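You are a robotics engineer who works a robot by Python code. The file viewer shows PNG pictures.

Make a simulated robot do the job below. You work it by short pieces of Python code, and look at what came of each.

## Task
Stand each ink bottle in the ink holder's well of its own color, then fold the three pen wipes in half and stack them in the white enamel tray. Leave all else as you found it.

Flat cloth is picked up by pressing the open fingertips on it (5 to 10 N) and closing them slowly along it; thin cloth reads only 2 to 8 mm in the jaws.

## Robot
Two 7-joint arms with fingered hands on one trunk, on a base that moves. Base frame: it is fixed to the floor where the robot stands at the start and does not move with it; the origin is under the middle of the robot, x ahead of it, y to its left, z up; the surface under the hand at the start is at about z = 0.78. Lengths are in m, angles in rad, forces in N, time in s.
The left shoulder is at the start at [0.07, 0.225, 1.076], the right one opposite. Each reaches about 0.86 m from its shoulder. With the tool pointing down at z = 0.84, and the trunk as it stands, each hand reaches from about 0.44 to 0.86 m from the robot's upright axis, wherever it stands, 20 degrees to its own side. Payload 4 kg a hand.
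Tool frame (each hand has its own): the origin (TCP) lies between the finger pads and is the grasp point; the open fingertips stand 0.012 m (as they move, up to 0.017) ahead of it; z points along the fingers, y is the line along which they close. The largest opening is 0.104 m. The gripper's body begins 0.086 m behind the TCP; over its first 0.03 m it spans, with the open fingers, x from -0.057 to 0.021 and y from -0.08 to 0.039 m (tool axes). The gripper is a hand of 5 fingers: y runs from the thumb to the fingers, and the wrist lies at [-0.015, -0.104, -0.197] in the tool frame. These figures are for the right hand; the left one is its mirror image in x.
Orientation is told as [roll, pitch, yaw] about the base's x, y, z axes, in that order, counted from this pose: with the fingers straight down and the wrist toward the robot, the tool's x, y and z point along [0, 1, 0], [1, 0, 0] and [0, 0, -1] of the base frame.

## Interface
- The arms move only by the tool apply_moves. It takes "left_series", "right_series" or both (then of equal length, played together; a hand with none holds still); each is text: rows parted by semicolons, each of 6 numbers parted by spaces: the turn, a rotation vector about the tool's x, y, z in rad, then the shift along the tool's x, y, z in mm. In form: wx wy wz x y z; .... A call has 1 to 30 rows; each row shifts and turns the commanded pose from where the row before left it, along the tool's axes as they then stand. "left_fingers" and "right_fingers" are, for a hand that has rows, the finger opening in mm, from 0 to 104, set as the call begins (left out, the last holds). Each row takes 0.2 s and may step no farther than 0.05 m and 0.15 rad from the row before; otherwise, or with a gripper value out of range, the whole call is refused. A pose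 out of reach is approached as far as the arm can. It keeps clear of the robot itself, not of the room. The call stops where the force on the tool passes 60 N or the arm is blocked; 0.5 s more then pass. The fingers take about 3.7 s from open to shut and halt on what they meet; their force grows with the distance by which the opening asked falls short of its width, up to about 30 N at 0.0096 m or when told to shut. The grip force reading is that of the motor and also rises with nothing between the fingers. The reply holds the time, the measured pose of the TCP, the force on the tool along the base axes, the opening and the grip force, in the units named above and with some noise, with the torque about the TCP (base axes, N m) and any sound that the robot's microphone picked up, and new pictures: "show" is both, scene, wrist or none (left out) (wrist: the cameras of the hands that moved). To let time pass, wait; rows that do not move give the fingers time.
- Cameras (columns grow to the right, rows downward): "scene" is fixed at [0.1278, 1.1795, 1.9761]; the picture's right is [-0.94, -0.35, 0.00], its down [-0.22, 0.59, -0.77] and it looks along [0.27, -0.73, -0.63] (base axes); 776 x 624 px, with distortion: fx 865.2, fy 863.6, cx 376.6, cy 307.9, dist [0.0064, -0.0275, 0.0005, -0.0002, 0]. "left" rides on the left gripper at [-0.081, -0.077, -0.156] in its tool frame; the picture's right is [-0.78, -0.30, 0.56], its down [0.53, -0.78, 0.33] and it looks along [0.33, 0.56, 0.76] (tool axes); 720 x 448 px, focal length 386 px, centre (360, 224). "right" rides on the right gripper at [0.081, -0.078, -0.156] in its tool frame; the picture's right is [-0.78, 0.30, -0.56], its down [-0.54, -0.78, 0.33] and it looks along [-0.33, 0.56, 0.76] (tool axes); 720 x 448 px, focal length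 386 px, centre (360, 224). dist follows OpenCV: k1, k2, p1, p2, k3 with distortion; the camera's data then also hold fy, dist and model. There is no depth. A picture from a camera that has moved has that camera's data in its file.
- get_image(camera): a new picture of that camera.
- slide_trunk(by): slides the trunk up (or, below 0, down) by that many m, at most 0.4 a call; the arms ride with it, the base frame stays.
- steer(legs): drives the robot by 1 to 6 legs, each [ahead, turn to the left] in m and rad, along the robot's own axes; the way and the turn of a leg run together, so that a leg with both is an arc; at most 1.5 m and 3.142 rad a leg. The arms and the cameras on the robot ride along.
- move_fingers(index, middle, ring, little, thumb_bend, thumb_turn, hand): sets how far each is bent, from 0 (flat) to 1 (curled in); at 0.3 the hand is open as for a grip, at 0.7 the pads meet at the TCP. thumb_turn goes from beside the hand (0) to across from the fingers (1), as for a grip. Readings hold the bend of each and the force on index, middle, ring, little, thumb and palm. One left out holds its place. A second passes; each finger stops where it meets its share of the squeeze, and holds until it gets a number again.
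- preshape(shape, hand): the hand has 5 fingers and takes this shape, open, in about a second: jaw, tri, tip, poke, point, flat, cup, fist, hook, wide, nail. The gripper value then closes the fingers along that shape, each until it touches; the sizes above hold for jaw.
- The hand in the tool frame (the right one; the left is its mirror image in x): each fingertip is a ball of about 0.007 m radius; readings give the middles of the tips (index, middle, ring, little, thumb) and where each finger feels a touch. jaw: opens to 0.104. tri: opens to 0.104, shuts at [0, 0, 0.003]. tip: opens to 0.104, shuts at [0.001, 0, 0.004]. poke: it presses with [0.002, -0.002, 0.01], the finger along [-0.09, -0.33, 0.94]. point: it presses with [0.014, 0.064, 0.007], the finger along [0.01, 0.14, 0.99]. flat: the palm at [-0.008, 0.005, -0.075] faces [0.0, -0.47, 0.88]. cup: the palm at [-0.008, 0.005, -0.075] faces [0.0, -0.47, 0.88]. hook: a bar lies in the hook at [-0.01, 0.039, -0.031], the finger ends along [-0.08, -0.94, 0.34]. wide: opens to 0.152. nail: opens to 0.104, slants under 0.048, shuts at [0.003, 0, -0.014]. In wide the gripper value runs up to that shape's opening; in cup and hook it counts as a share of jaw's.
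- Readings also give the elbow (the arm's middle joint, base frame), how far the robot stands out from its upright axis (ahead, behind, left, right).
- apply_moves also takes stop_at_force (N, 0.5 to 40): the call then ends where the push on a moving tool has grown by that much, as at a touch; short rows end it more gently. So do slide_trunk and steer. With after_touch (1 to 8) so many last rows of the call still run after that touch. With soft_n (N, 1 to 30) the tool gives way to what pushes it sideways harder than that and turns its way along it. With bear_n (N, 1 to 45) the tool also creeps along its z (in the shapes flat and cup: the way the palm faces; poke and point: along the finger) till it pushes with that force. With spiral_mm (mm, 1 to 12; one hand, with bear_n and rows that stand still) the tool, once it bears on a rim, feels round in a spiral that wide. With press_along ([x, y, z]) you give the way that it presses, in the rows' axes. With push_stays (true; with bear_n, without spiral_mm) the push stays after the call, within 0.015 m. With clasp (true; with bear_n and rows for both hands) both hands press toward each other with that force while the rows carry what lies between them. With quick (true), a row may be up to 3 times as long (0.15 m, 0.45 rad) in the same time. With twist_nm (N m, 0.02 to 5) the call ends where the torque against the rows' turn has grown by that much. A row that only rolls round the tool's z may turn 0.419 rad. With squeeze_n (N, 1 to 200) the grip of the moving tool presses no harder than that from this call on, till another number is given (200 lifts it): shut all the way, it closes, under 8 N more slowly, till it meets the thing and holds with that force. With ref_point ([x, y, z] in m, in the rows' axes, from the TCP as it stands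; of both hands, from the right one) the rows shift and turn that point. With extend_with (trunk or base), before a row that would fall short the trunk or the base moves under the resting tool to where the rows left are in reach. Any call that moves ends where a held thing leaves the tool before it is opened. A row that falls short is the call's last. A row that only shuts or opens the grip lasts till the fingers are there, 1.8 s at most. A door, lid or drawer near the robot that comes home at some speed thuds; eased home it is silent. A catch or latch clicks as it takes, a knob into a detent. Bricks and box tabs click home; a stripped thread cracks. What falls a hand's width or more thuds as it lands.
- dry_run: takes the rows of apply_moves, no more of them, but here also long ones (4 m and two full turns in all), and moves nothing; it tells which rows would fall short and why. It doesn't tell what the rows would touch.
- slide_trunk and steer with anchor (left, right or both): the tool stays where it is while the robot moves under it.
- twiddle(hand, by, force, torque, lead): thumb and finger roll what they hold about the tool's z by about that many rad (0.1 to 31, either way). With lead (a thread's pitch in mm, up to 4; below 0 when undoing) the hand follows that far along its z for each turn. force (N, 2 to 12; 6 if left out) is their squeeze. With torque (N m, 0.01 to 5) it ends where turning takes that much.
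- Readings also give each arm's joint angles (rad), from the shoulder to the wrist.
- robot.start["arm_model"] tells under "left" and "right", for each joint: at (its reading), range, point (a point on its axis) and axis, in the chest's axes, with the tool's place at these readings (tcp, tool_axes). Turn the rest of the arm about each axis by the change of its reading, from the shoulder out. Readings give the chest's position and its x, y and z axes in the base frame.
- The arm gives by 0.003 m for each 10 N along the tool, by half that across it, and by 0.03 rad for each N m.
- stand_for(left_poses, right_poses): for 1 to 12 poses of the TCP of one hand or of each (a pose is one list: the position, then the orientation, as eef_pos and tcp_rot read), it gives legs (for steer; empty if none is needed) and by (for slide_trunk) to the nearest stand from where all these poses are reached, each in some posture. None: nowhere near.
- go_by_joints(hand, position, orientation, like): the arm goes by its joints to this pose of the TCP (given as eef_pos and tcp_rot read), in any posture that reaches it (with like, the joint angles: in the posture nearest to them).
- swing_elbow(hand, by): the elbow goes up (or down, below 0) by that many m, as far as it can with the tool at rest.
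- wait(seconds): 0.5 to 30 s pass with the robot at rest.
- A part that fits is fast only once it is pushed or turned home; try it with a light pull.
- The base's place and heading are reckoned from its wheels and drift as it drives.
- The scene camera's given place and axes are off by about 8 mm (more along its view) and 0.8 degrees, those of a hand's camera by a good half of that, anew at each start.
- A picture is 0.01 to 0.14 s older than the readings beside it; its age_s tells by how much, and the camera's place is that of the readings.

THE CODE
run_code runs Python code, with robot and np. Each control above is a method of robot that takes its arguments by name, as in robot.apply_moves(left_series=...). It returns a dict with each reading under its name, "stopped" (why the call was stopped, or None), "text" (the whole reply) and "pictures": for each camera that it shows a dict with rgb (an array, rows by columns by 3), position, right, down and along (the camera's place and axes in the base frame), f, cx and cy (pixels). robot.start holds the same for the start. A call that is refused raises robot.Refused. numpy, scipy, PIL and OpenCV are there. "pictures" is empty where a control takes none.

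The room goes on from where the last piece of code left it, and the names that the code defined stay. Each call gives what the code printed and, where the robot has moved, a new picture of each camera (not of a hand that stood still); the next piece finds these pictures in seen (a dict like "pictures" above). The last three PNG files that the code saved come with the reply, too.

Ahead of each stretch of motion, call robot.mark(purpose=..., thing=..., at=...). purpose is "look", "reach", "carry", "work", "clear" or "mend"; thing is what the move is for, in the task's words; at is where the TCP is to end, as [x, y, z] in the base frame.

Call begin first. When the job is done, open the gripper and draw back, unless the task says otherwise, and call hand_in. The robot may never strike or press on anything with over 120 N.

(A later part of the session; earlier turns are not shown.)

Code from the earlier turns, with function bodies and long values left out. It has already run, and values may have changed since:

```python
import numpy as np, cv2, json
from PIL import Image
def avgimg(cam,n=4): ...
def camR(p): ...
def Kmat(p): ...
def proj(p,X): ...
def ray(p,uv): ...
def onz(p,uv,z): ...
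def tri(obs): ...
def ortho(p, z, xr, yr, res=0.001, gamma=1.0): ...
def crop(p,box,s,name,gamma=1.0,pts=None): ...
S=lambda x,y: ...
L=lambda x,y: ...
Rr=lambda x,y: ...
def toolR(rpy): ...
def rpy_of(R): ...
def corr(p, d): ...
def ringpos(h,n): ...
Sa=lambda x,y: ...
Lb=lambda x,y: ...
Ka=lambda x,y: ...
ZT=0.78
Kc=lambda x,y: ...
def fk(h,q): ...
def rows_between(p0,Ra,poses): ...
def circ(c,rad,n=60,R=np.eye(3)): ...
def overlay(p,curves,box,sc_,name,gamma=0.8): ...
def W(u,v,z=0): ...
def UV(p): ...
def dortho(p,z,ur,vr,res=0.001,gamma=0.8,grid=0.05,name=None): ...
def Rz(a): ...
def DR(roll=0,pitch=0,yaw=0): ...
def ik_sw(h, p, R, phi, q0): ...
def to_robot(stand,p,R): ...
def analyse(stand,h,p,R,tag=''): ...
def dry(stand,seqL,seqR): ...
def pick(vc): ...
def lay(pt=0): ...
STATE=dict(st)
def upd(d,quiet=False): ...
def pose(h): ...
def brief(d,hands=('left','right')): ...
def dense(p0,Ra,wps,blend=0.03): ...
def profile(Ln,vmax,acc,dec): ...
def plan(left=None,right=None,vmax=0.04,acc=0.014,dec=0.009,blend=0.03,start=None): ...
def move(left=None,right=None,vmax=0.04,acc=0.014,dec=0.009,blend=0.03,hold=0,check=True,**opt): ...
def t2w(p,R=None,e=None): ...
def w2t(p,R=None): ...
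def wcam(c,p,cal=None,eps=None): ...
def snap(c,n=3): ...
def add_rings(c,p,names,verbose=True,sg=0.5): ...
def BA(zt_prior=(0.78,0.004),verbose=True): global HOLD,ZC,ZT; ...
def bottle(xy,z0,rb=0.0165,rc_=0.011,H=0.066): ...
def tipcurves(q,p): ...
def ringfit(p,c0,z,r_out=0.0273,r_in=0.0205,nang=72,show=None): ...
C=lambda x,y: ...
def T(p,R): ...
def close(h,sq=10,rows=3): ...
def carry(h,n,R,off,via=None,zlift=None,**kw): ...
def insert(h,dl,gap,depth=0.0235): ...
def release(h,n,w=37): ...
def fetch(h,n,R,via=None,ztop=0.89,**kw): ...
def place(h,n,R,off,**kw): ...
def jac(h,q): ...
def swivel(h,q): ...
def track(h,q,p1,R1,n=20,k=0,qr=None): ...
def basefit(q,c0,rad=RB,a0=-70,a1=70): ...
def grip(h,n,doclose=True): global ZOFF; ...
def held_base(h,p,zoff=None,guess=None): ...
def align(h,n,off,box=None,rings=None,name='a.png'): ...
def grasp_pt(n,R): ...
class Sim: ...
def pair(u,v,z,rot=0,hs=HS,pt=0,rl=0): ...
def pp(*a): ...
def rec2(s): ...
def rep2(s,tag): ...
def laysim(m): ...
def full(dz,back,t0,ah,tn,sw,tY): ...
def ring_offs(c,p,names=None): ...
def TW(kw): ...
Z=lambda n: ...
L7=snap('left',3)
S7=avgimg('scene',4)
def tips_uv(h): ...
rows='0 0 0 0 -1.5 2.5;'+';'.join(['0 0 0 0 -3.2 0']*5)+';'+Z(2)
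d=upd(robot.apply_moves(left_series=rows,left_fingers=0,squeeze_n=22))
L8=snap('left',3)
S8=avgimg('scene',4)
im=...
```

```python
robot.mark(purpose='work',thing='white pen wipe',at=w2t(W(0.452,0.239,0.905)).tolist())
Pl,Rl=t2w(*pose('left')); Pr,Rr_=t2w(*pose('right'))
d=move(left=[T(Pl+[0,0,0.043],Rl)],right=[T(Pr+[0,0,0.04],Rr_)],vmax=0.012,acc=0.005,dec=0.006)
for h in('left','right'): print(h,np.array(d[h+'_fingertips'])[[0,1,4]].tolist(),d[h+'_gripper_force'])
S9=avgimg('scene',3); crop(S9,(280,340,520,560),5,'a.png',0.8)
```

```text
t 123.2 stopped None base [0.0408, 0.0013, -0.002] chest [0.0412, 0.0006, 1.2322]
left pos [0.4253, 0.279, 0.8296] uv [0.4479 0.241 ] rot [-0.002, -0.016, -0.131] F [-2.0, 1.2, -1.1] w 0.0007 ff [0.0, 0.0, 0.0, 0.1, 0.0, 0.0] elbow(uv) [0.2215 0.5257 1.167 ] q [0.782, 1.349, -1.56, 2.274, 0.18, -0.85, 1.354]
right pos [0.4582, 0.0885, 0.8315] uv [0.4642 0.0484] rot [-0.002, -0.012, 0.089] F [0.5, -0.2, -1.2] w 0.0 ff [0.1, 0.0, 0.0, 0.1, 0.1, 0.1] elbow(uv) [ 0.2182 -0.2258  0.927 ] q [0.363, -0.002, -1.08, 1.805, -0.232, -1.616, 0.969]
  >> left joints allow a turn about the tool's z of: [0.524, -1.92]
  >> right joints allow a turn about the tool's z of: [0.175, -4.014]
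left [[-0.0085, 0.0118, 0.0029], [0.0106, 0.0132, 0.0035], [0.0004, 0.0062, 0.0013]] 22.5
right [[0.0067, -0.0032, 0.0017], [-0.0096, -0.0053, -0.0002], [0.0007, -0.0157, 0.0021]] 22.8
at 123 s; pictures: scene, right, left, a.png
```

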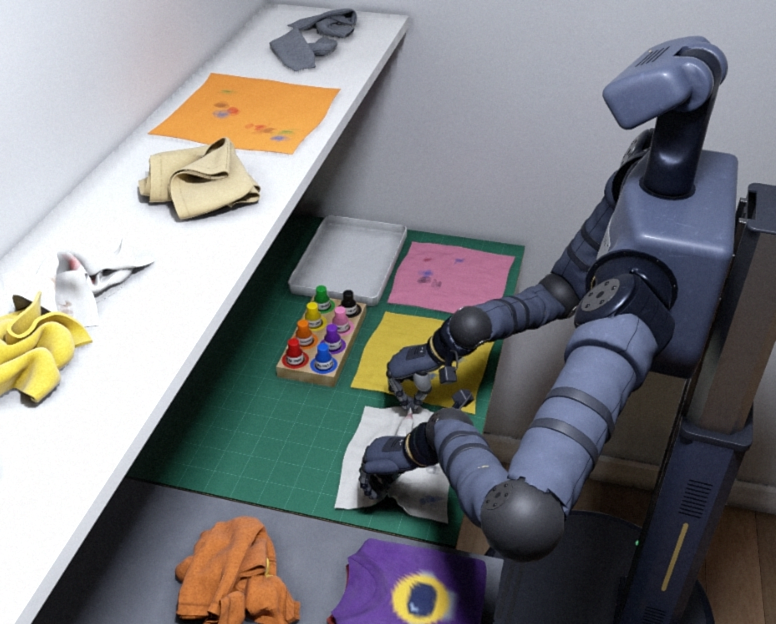

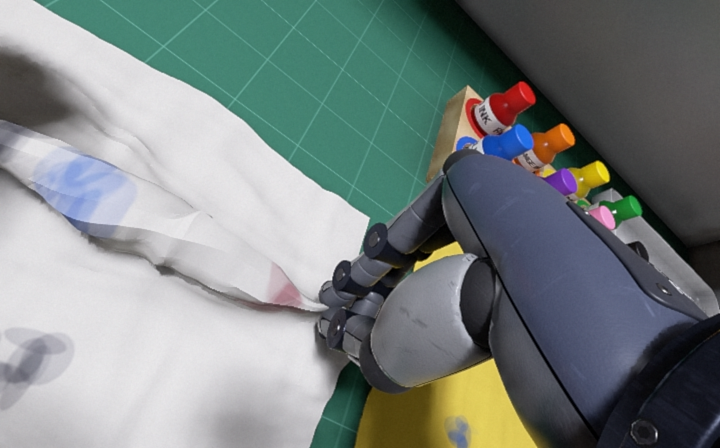

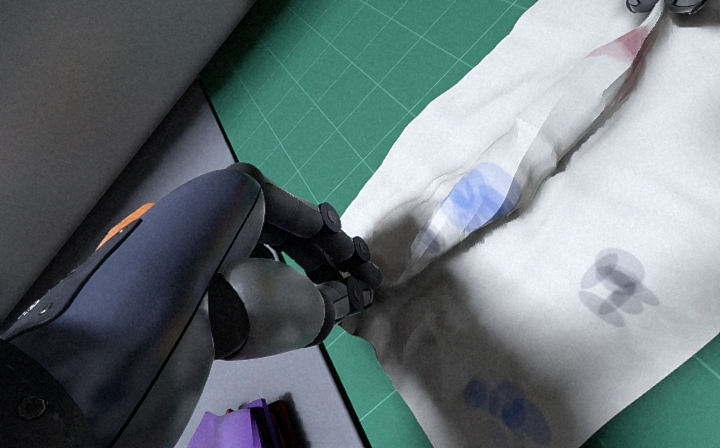

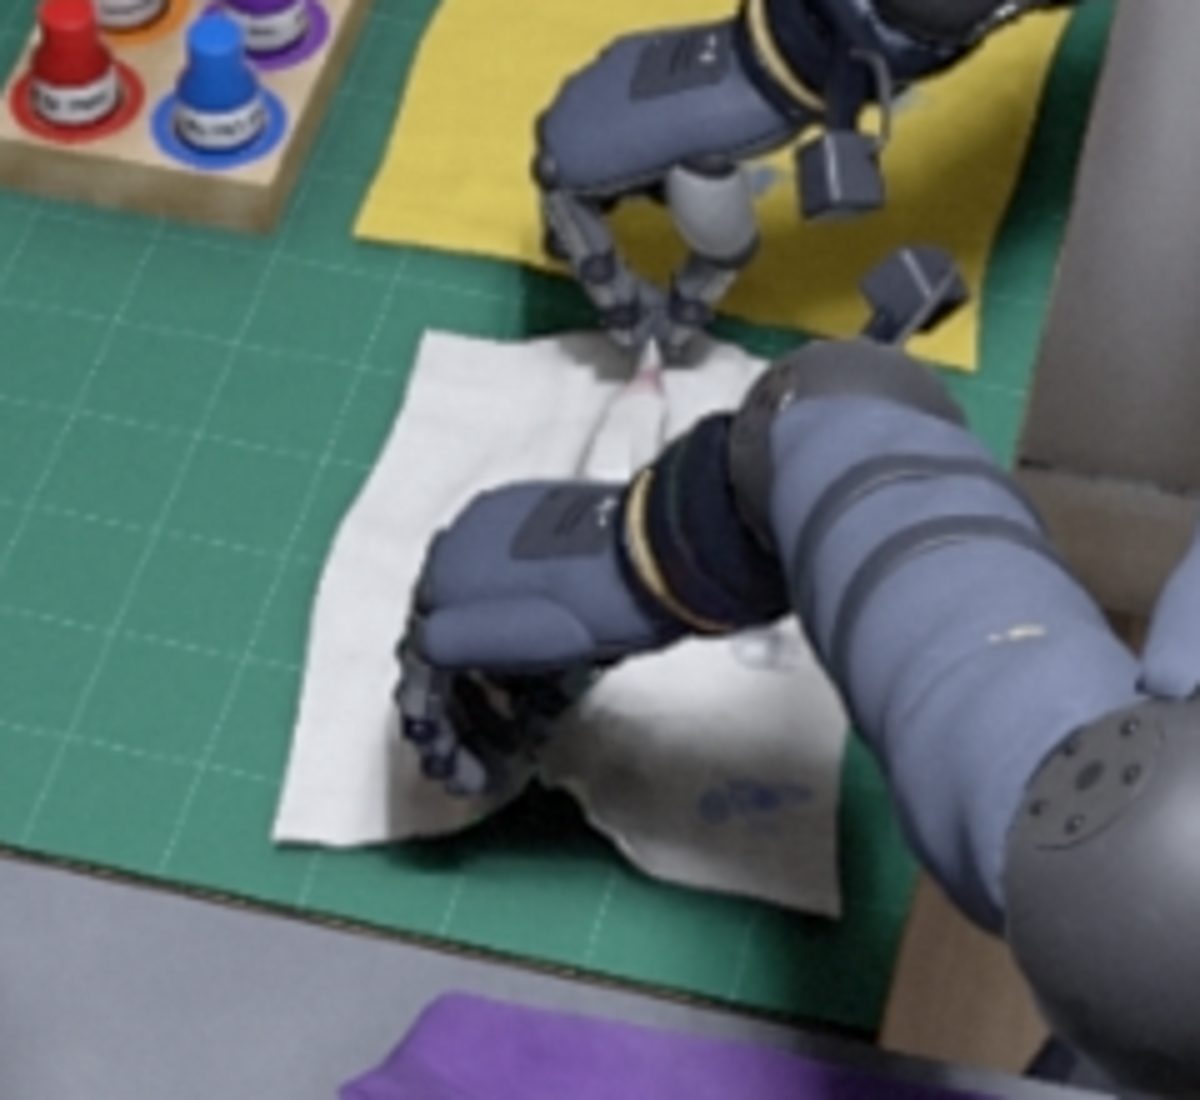

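```python
Pl,Rl=t2w(*pose('left')); Pr,Rr_=t2w(*pose('right'))
way=dict(left=[(W(0.452,0.240,0.895),Rl),(W(0.465,0.240,0.922),Rl)],right=[(W(0.470,0.048,0.895),Rr_),(W(0.484,0.048,0.922),Rr_)])
m=Sim(); m.go(**way,tag='lift')
d=move(**TW(way),vmax=0.018,acc=0.007,dec=0.006)
for h in('left','right'): print(h,np.array(d[h+'_fingertips'])[[0,1,4]].tolist(),d[h+'_gripper_force'])
S9=avgimg('scene',3); crop(S9,(280,320,520,540),5,'a.png',0.8)
```

```text
lift           l mg 0.11(j4) sw 98 shelf 0.25 low 1.12 d 0.27-0.298 || r mg 0.18(j6) sw 22 shelf 0.24 low 0.88 d 0.41-0.423 elbow-wall 0.321
t 125.4 stopped None base [0.0408, 0.0013, -0.002] chest [0.0411, 0.0006, 1.2322]
left pos [0.4431, 0.2796, 0.9223] uv [0.4657 0.24  ] rot [-0.002, -0.017, -0.133] F [-0.4, 0.0, -1.1] w 0.0041 ff [0.0, 0.0, 0.0, 0.1, 0.1, 0.1] elbow(uv) [0.2093 0.5348 1.201 ] q [0.977, 1.447, -1.436, 2.407, 0.564, -0.955, 1.138]
right pos [0.4791, 0.0908, 0.922] uv [0.4852 0.0488] rot [-0.002, -0.012, 0.089] F [0.6, 0.1, -1.4] w 0.0 ff [0.0, 0.1, 0.1, 0.1, 0.0, 0.0] elbow(uv) [ 0.2973 -0.2287  0.973 ] q [0.642, -0.012, -1.11, 1.887, 0.005, -1.845, 1.042]
  >> left joints allow a turn about the tool's z of: [4.014, -1.745]
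  >> right joints allow a turn about the tool's z of: [0.175, -4.189]
left [[-0.0067, 0.0102, 0.0054], [0.0109, 0.0113, 0.0044], [0.0012, 0.0, -0.0005]] 0.1
right [[0.0067, -0.0032, 0.0017], [-0.0096, -0.0053, -0.0002], [0.0007, -0.0157, 0.0021]] 22.4
at 125 s; pictures: scene, right, left, a.png
```

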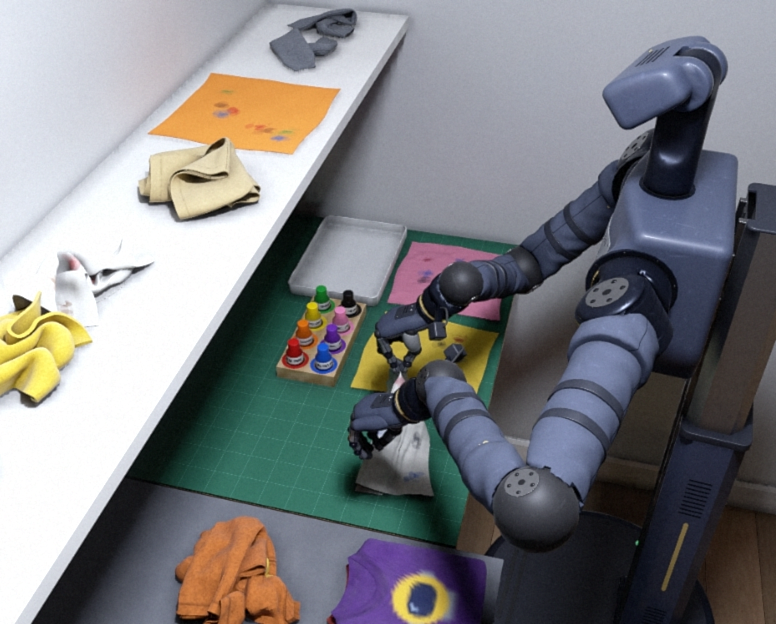

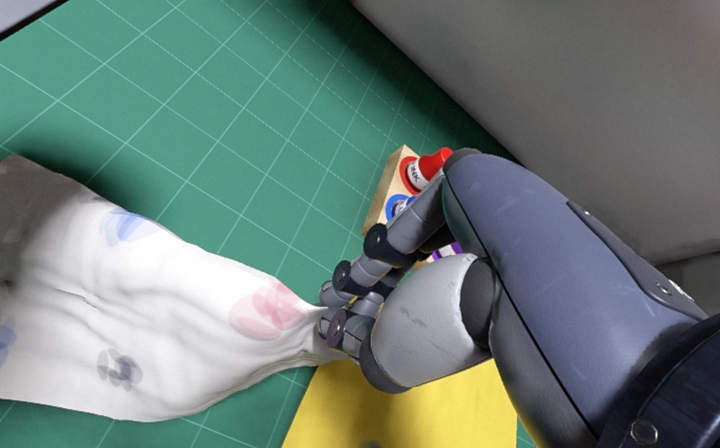

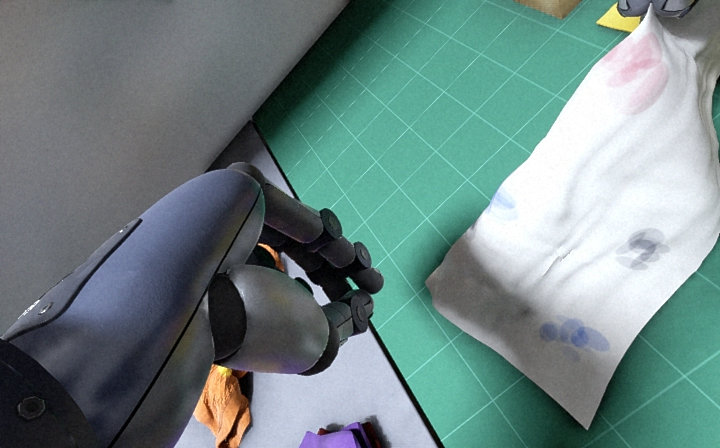

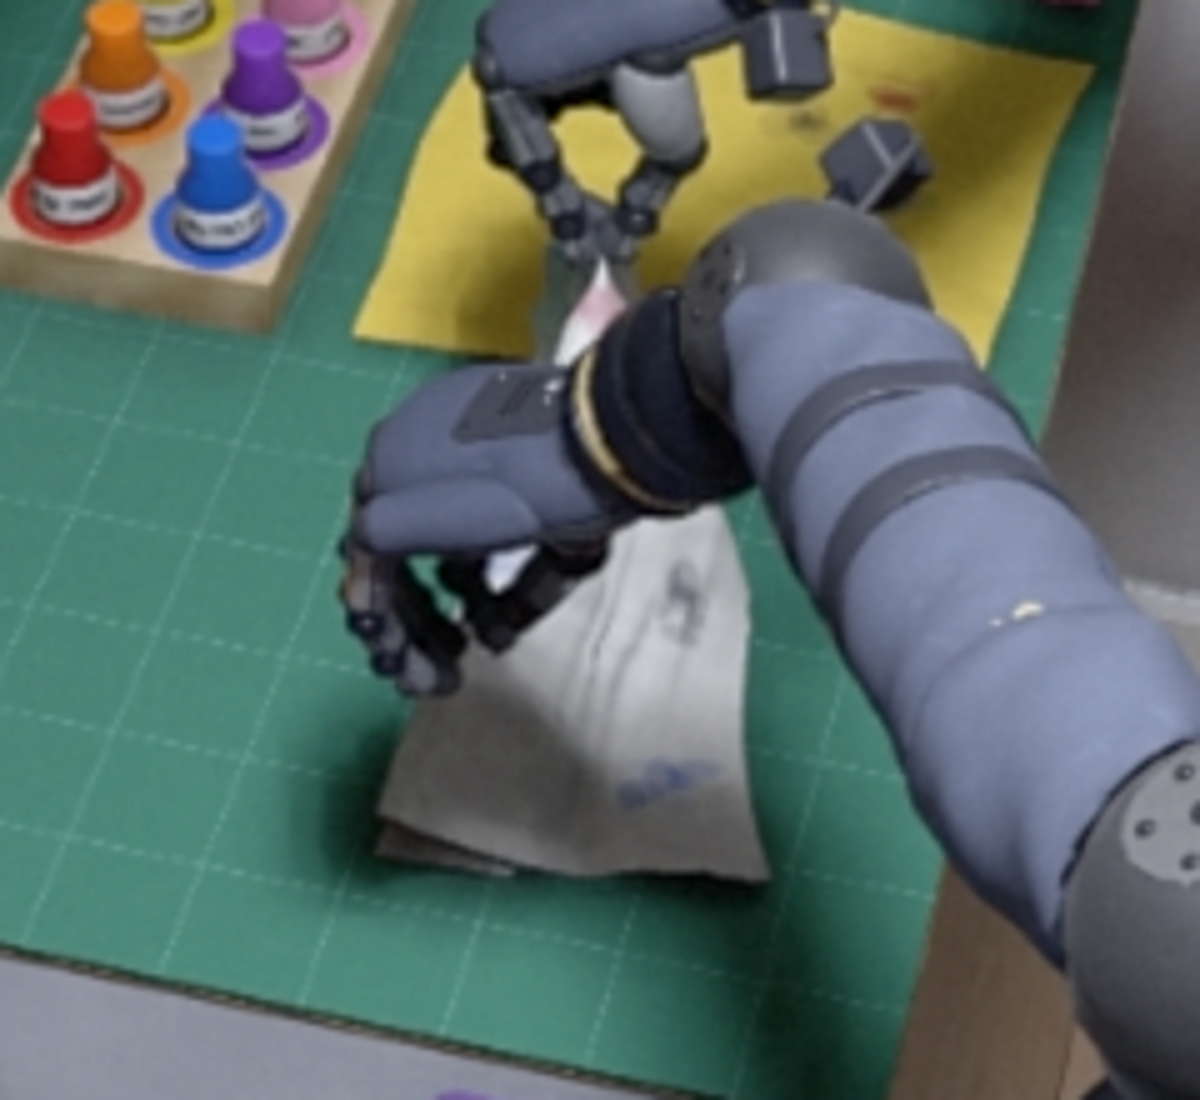

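```python
L9=snap('left',1); R9=snap('right',3); L9b=snap('left',3)
im=[dortho(wcam(c,p),ZT+0.003,(0.30,0.62),(-0.03,0.31),0.0007,gamma=g_) for c,p,g_ in(('scene',S9,0.7),('left',L9b,0.7),('right',R9,0.8))]
Image.fromarray(np.hstack(im)).save('a.png')
crop(L9b,(300,0,720,448),2.6,'b.png',0.75); crop(R9,(0,120,420,448),3,'c.png',0.8)
sc=wcam('scene',S9); lc=wcam('left',L9b); rc=wcam('right',R9); C=lambda x,y:(280+x/5,320+y/5)
for n,o in dict(fold_left=[(sc,C(378,812)),(lc,(426,283))],near_left=[(sc,C(769,880)),(lc,(588,429))],bluespot=[(sc,C(655,785)),(lc,(570,332))],grey=[(sc,C(683,600)),(lc,(643,248)),(rc,(118,370))],blue2=[(lc,(503,203)),(rc,(128,226))]).items():
    X,e=tri(o); print(n,UV(X),e)
print(UV(onz(sc,C(375,853),ZT+0.002)),UV(onz(sc,C(515,873),ZT+0.002)))
```

```text
fold_left [0.509  0.2304 0.8037] [array([0.5, 0.4]), array([-0.7, -1.3])]
near_left [0.3751 0.21   0.7851] [array([0., 0.]), array([-0.1, -0.1])]
bluespot [0.4224 0.1777 0.7837] [array([0.4, 0.1]), array([-0.9, -0.9])]
grey [0.4269 0.1146 0.8124] [array([ 0.4, -0. ]), array([-0.8,  0.7]), array([ 1.5, -1. ])]
blue2 [0.4826 0.1516 0.862 ] [array([0.4, 0.1]), array([-0. , -0.5])]
[0.5109 0.2321 0.7842] [0.4614 0.2284 0.7842]
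at 125 s; pictures: a.png, b.png, c.png
```

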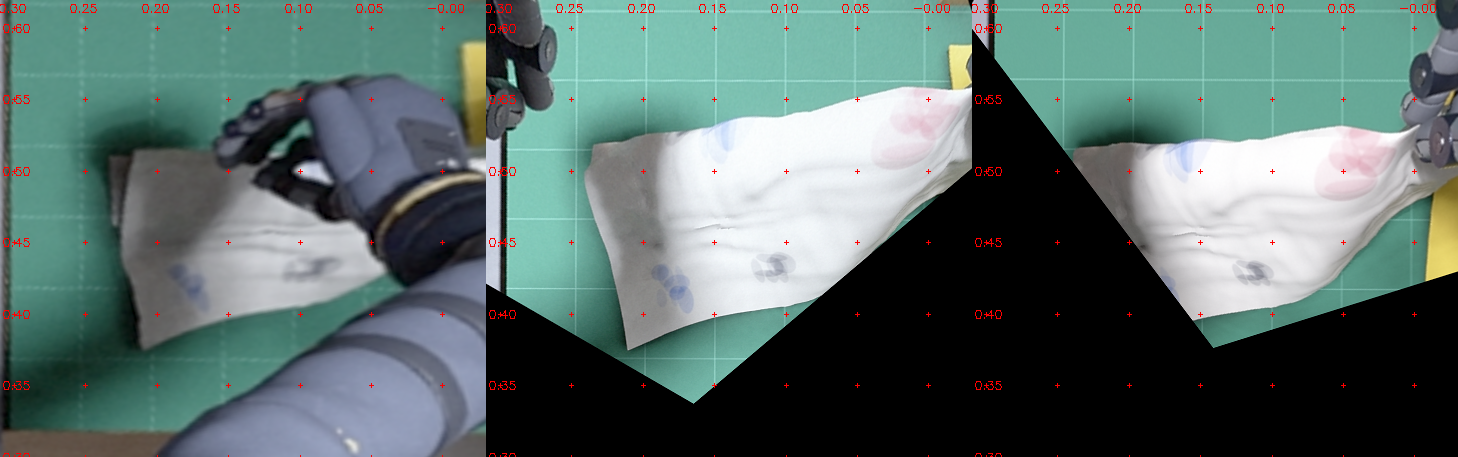

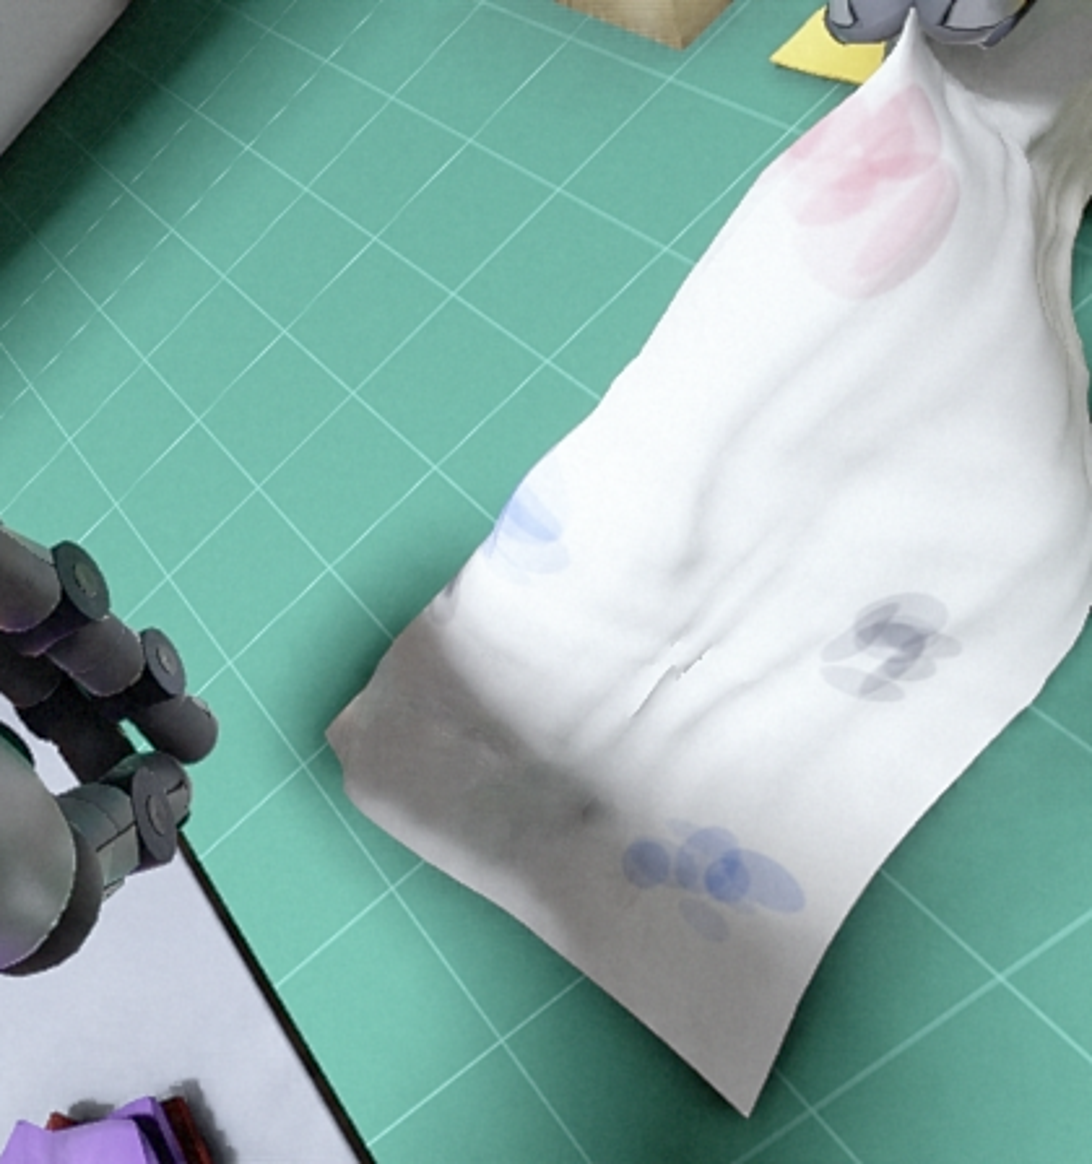

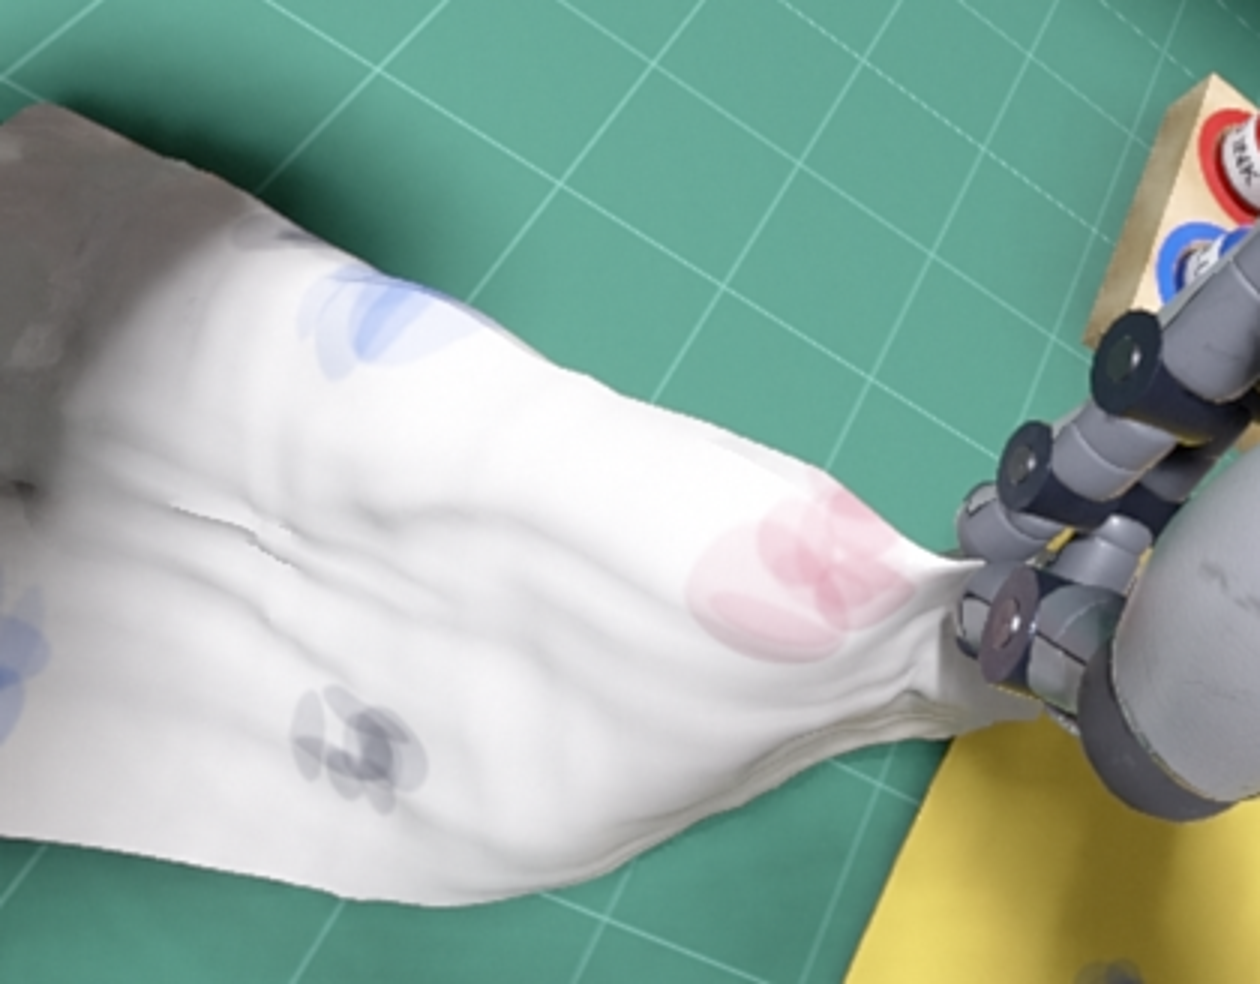

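```python
RML=DR(-0.22,-0.02,-0.22)
tgt=W(0.499,0.200,0.809)
robot.mark(purpose='mend',thing='white pen wipe',at=w2t(tgt).tolist())
d=upd(robot.preshape(shape='tri',hand='left')); print(d['stopped'],d['right_gripper_force'])
way=dict(left=[(W(0.495,0.213,0.865),RML),(tgt,RML)])
m=Sim(); m.go(**way,tag='regrip')
d=move(**TW(way),left_fingers=52,vmax=0.016,acc=0.006,dec=0.005)
print(tips_uv('left'))
S10=avgimg('scene',3); crop(S10,(280,320,520,540),5,'a.png',0.7)
L10=snap('left',3); crop(L10,(240,120,600,448),3,'b.png',0.6)
```

```text
None 22.0
regrip         l mg 0.14(j4) sw 100 shelf 0.25 low 1.09 d 0.28-0.370 || r mg 0.16(j6) sw 34 shelf 0.24 low 0.92 d 0.41-0.408 elbow-wall 0.315
t 129.4 stopped None base [0.0408, 0.0013, -0.002] chest [0.0413, 0.0005, 1.2318]
left pos [0.4809, 0.2439, 0.8091] uv [0.5003 0.2012] rot [-0.218, -0.019, -0.131] F [-3.5, 0.5, -0.4] w 0.0512 ff [0.0, 0.1, 0.0, 0.0, 0.0, 0.0] elbow(uv) [0.2521 0.508  1.14  ] q [0.803, 1.216, -1.51, 2.04, 0.37, -0.599, 1.318]
  >> left joints allow a turn about the tool's z of: [0.349, -2.269]
[[0.5299 0.1844 0.8066]
 [0.5329 0.2008 0.8042]
 [0.4998 0.2376 0.8575]
 [0.501  0.2499 0.8616]
 [0.466  0.2071 0.8062]]
at 129 s; pictures: scene, left, a.png, b.png
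```

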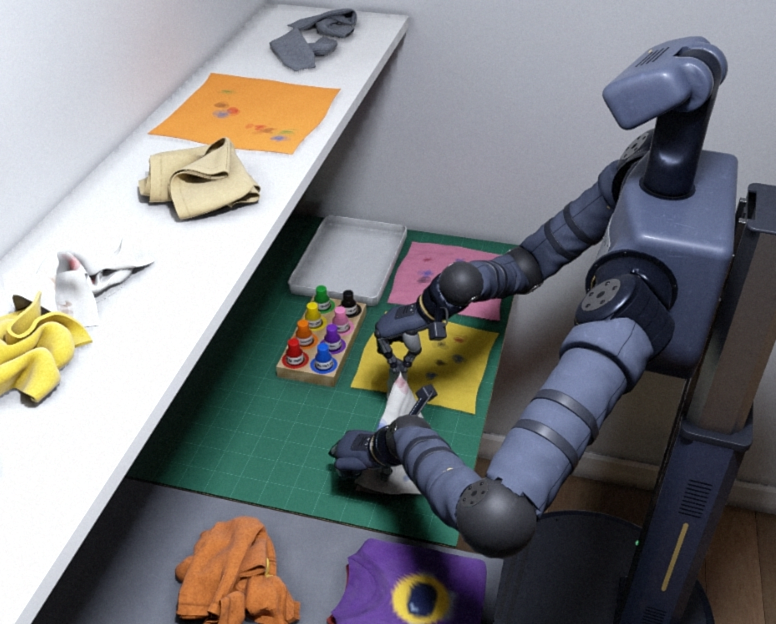

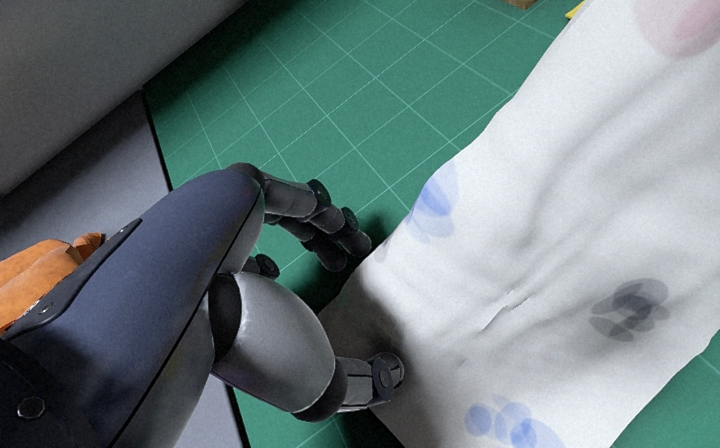

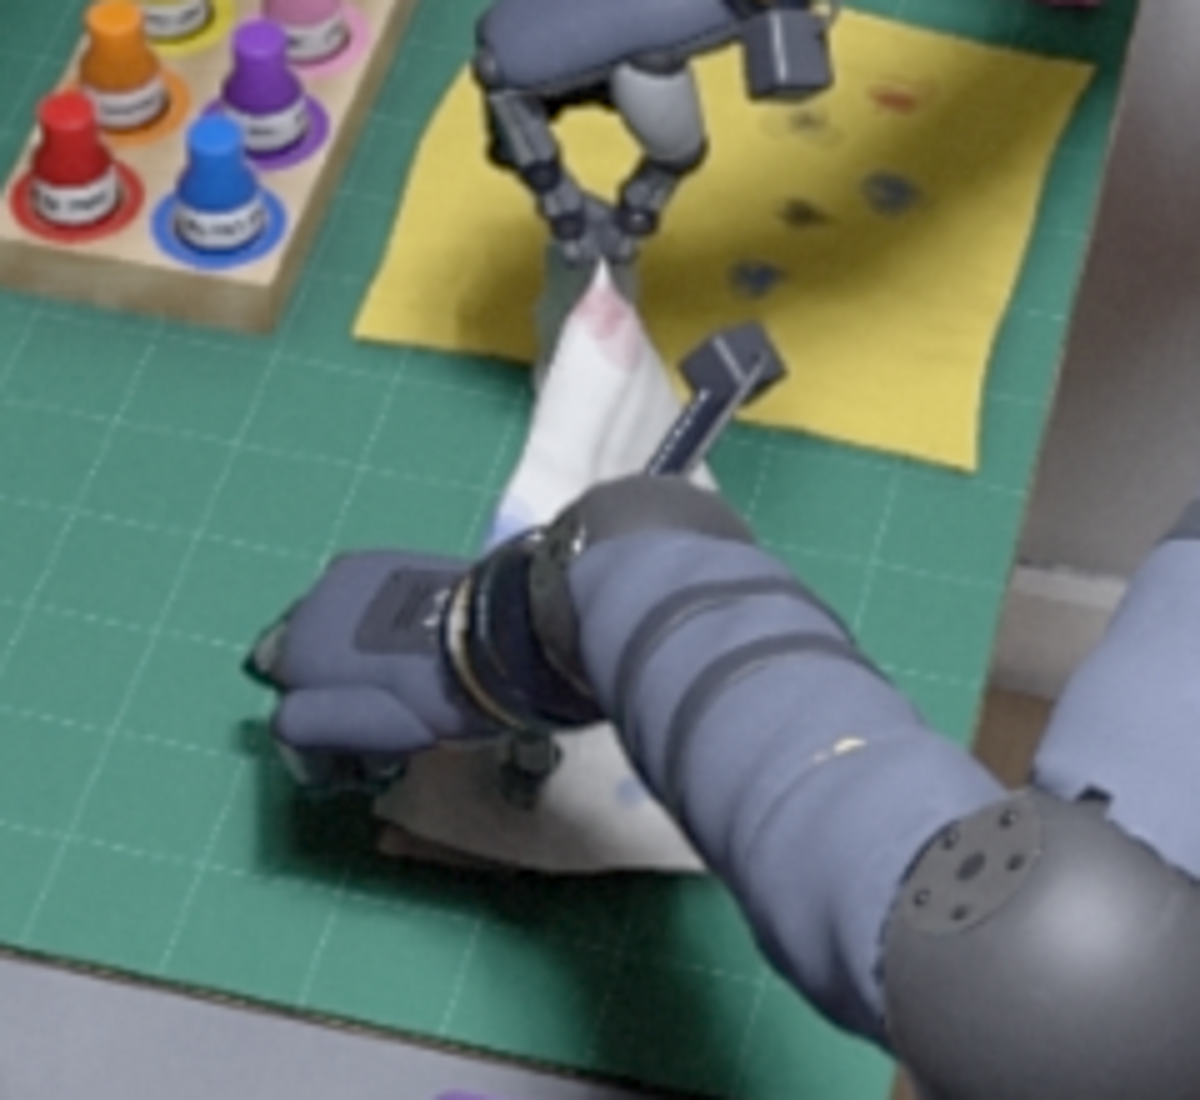

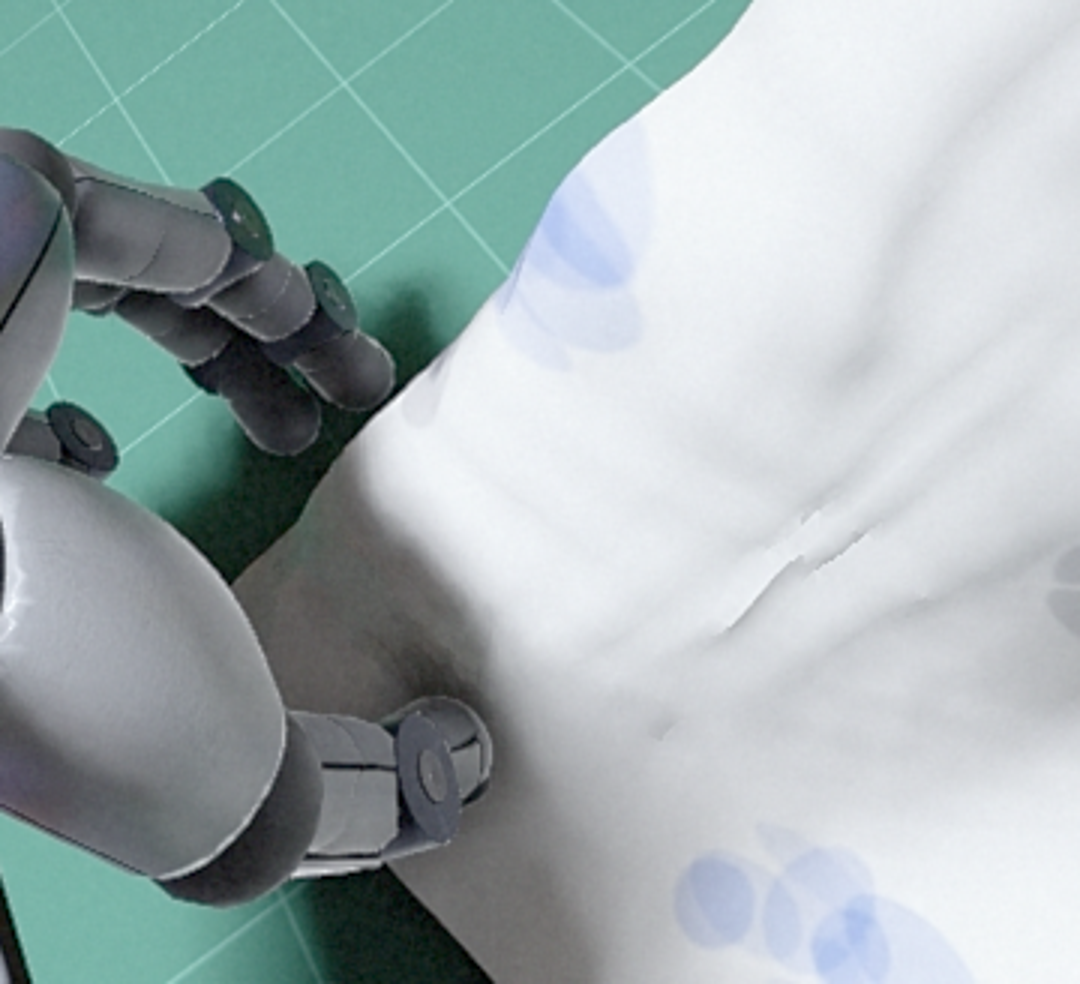

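```python
rows=';'.join(['0 0 0 0 -1.2 0.25']*8)+';'+Z(3)
d=upd(robot.apply_moves(left_series=rows,left_fingers=0,squeeze_n=14)); brief(d,['left']); print(d['left_fingertips'],d['left_gripper_force'],d['right_gripper_force'])
S10=avgimg('scene',3); crop(S10,(280,320,520,540),5,'a.png',0.7)
L10=snap('left',3); crop(L10,(240,120,600,448),3,'b.png',0.6)
```

```text
t 132.1 stopped None base [0.0408, 0.0013, -0.002] chest [0.0413, 0.0005, 1.2318]
left pos [0.472, 0.2447, 0.8082] uv [0.4915 0.2028] rot [-0.218, -0.019, -0.131] F [-1.6, -1.2, 0.3] w 0.0 ff [0.0, 0.0, 0.0, 0.1, 0.0, 0.0] elbow(uv) [0.2473 0.5104 1.141 ] q [0.78, 1.232, -1.504, 2.063, 0.337, -0.6, 1.34]
  >> left joints allow a turn about the tool's z of: [0.524, -2.269]
[[-0.0109, 0.004, 0.0044], [0.0081, 0.0036, 0.0036], [0.0251, -0.0072, -0.058], [0.0357, -0.007, -0.0637], [-0.0007, -0.0099, 0.004]] 13.5 21.7
at 132 s; pictures: scene, left, a.png, b.png
```

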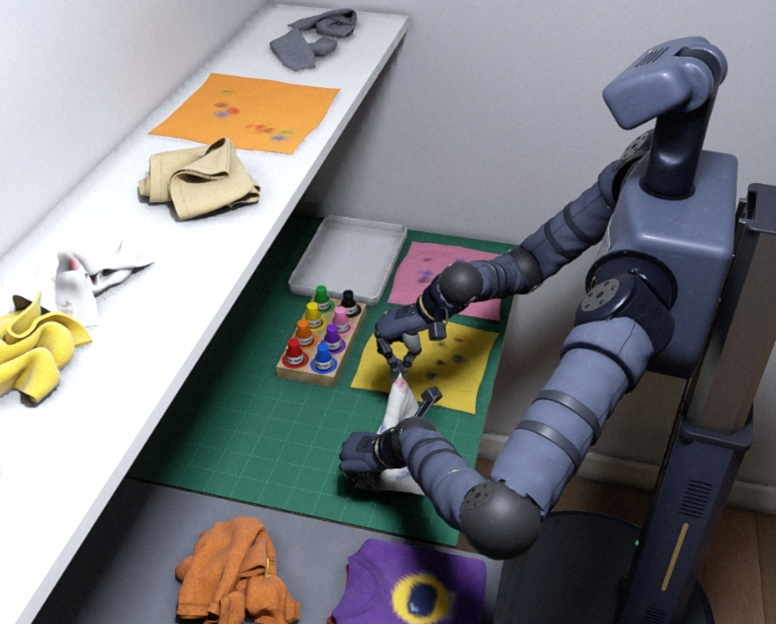

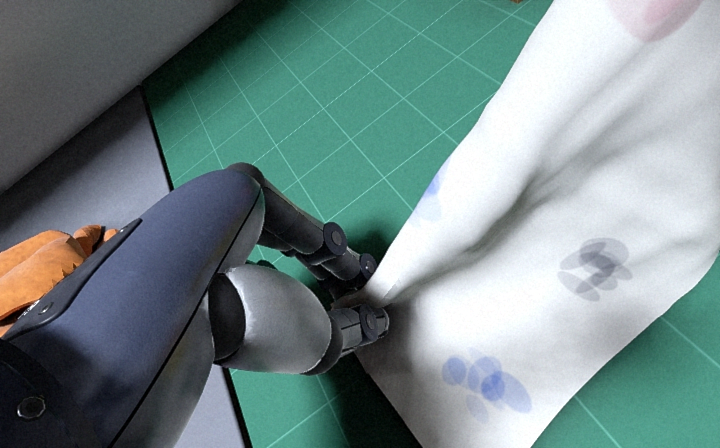

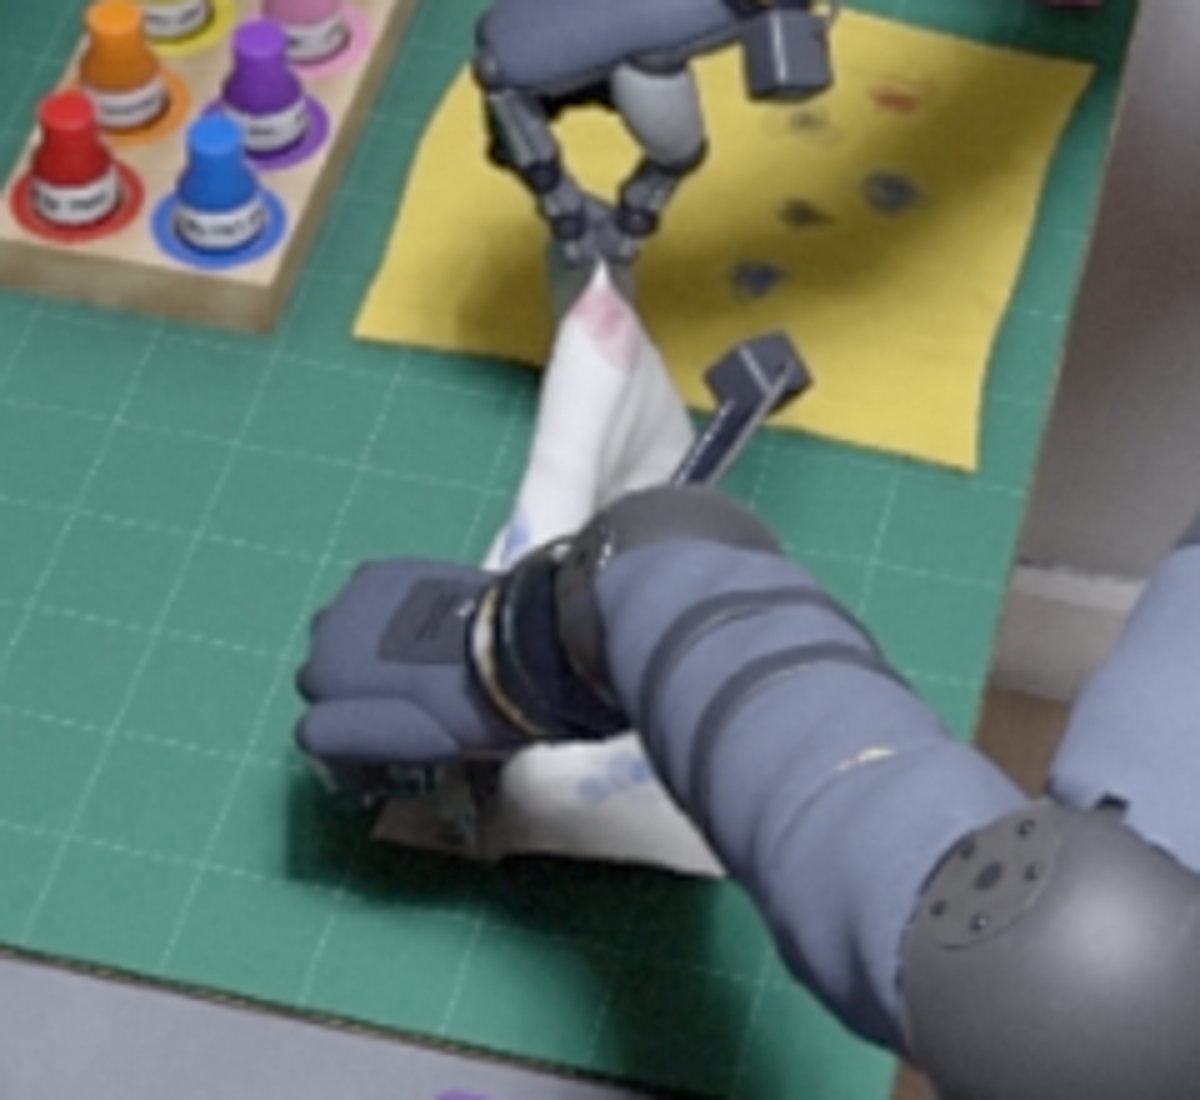

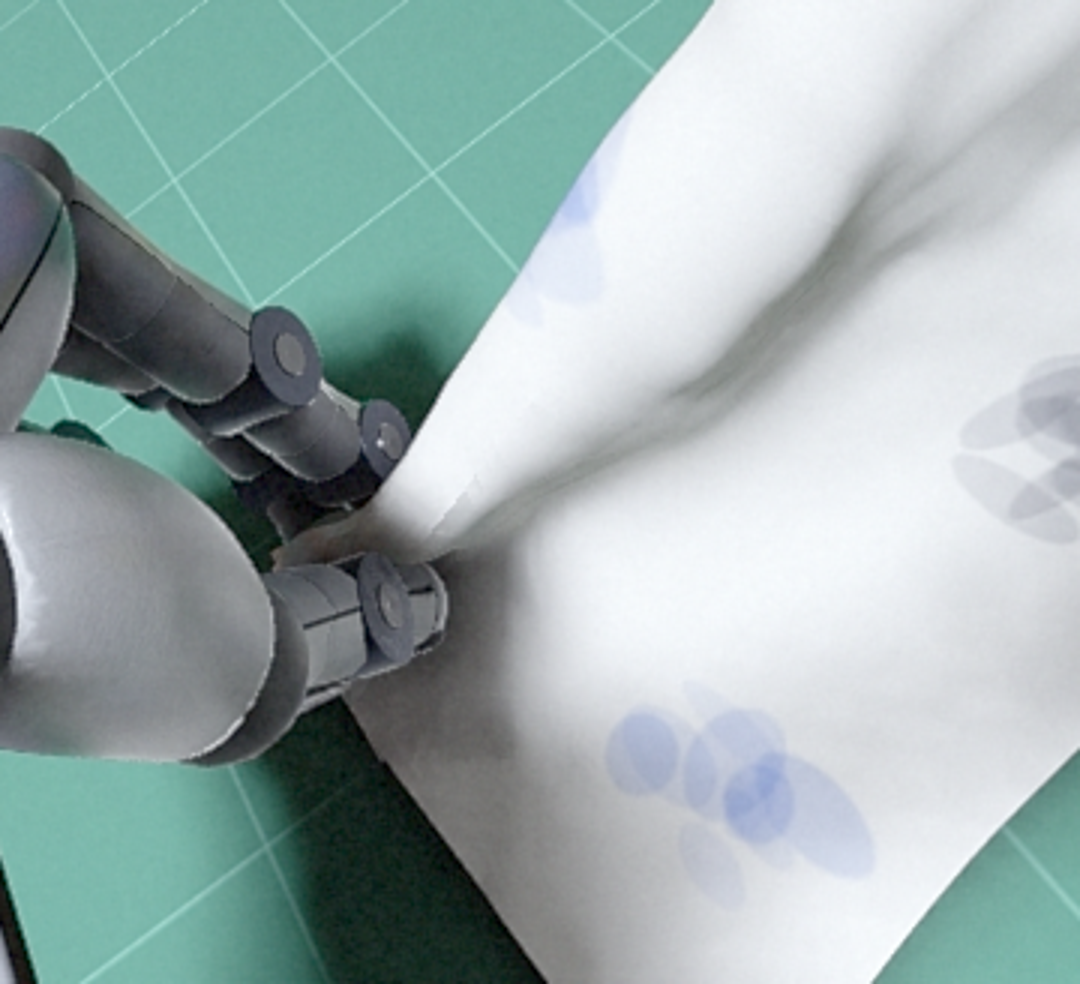

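```python
robot.mark(purpose='work',thing='white pen wipe',at=w2t(W(0.48,0.224,0.914)).tolist())
way=dict(left=[(W(0.487,0.217,0.86),RML),(W(0.479,0.224,0.914),RML)])
m=Sim(); m.go(**way,tag='lift')
d=move(**TW(way),vmax=0.018,acc=0.007,dec=0.006)
for h in('left','right'): print(h,np.array(d[h+'_fingertips'])[[0,1,4]].tolist(),d[h+'_gripper_force'])
S11=avgimg('scene',3); crop(S11,(280,320,520,540),5,'a.png',0.7)
R11=snap('right',3); crop(R11,(0,0,720,448),1.6,'b.png',0.7); L11=snap('left',3)
```

```text
lift           l mg 0.22(j4) sw 100 shelf 0.24 low 1.10 d 0.30-0.355 || r mg 0.16(j6) sw 34 shelf 0.24 low 0.92 d 0.41-0.408 elbow-wall 0.314
t 134.7 stopped None base [0.0408, 0.0013, -0.002] chest [0.0413, 0.0005, 1.2318]
left pos [0.4577, 0.266, 0.9135] uv [0.4791 0.2252] rot [-0.218, -0.019, -0.131] F [-0.8, -0.1, -1.0] w 0.0 ff [0.1, 0.0, 0.0, 0.0, 0.1, 0.0] elbow(uv) [0.2043 0.5353 1.202 ] q [0.949, 1.461, -1.428, 2.292, 0.712, -0.686, 1.11]
  >> left joints allow a turn about the tool's z of: [0.175, -2.094]
left [[-0.0109, 0.004, 0.0044], [0.0069, 0.0045, 0.0042], [-0.0007, -0.0099, 0.004]] 14.0
right [[0.0067, -0.0032, 0.0017], [-0.0096, -0.0053, -0.0002], [0.0007, -0.0157, 0.0021]] 22.1
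at 135 s; pictures: scene, left, a.png, b.png
```

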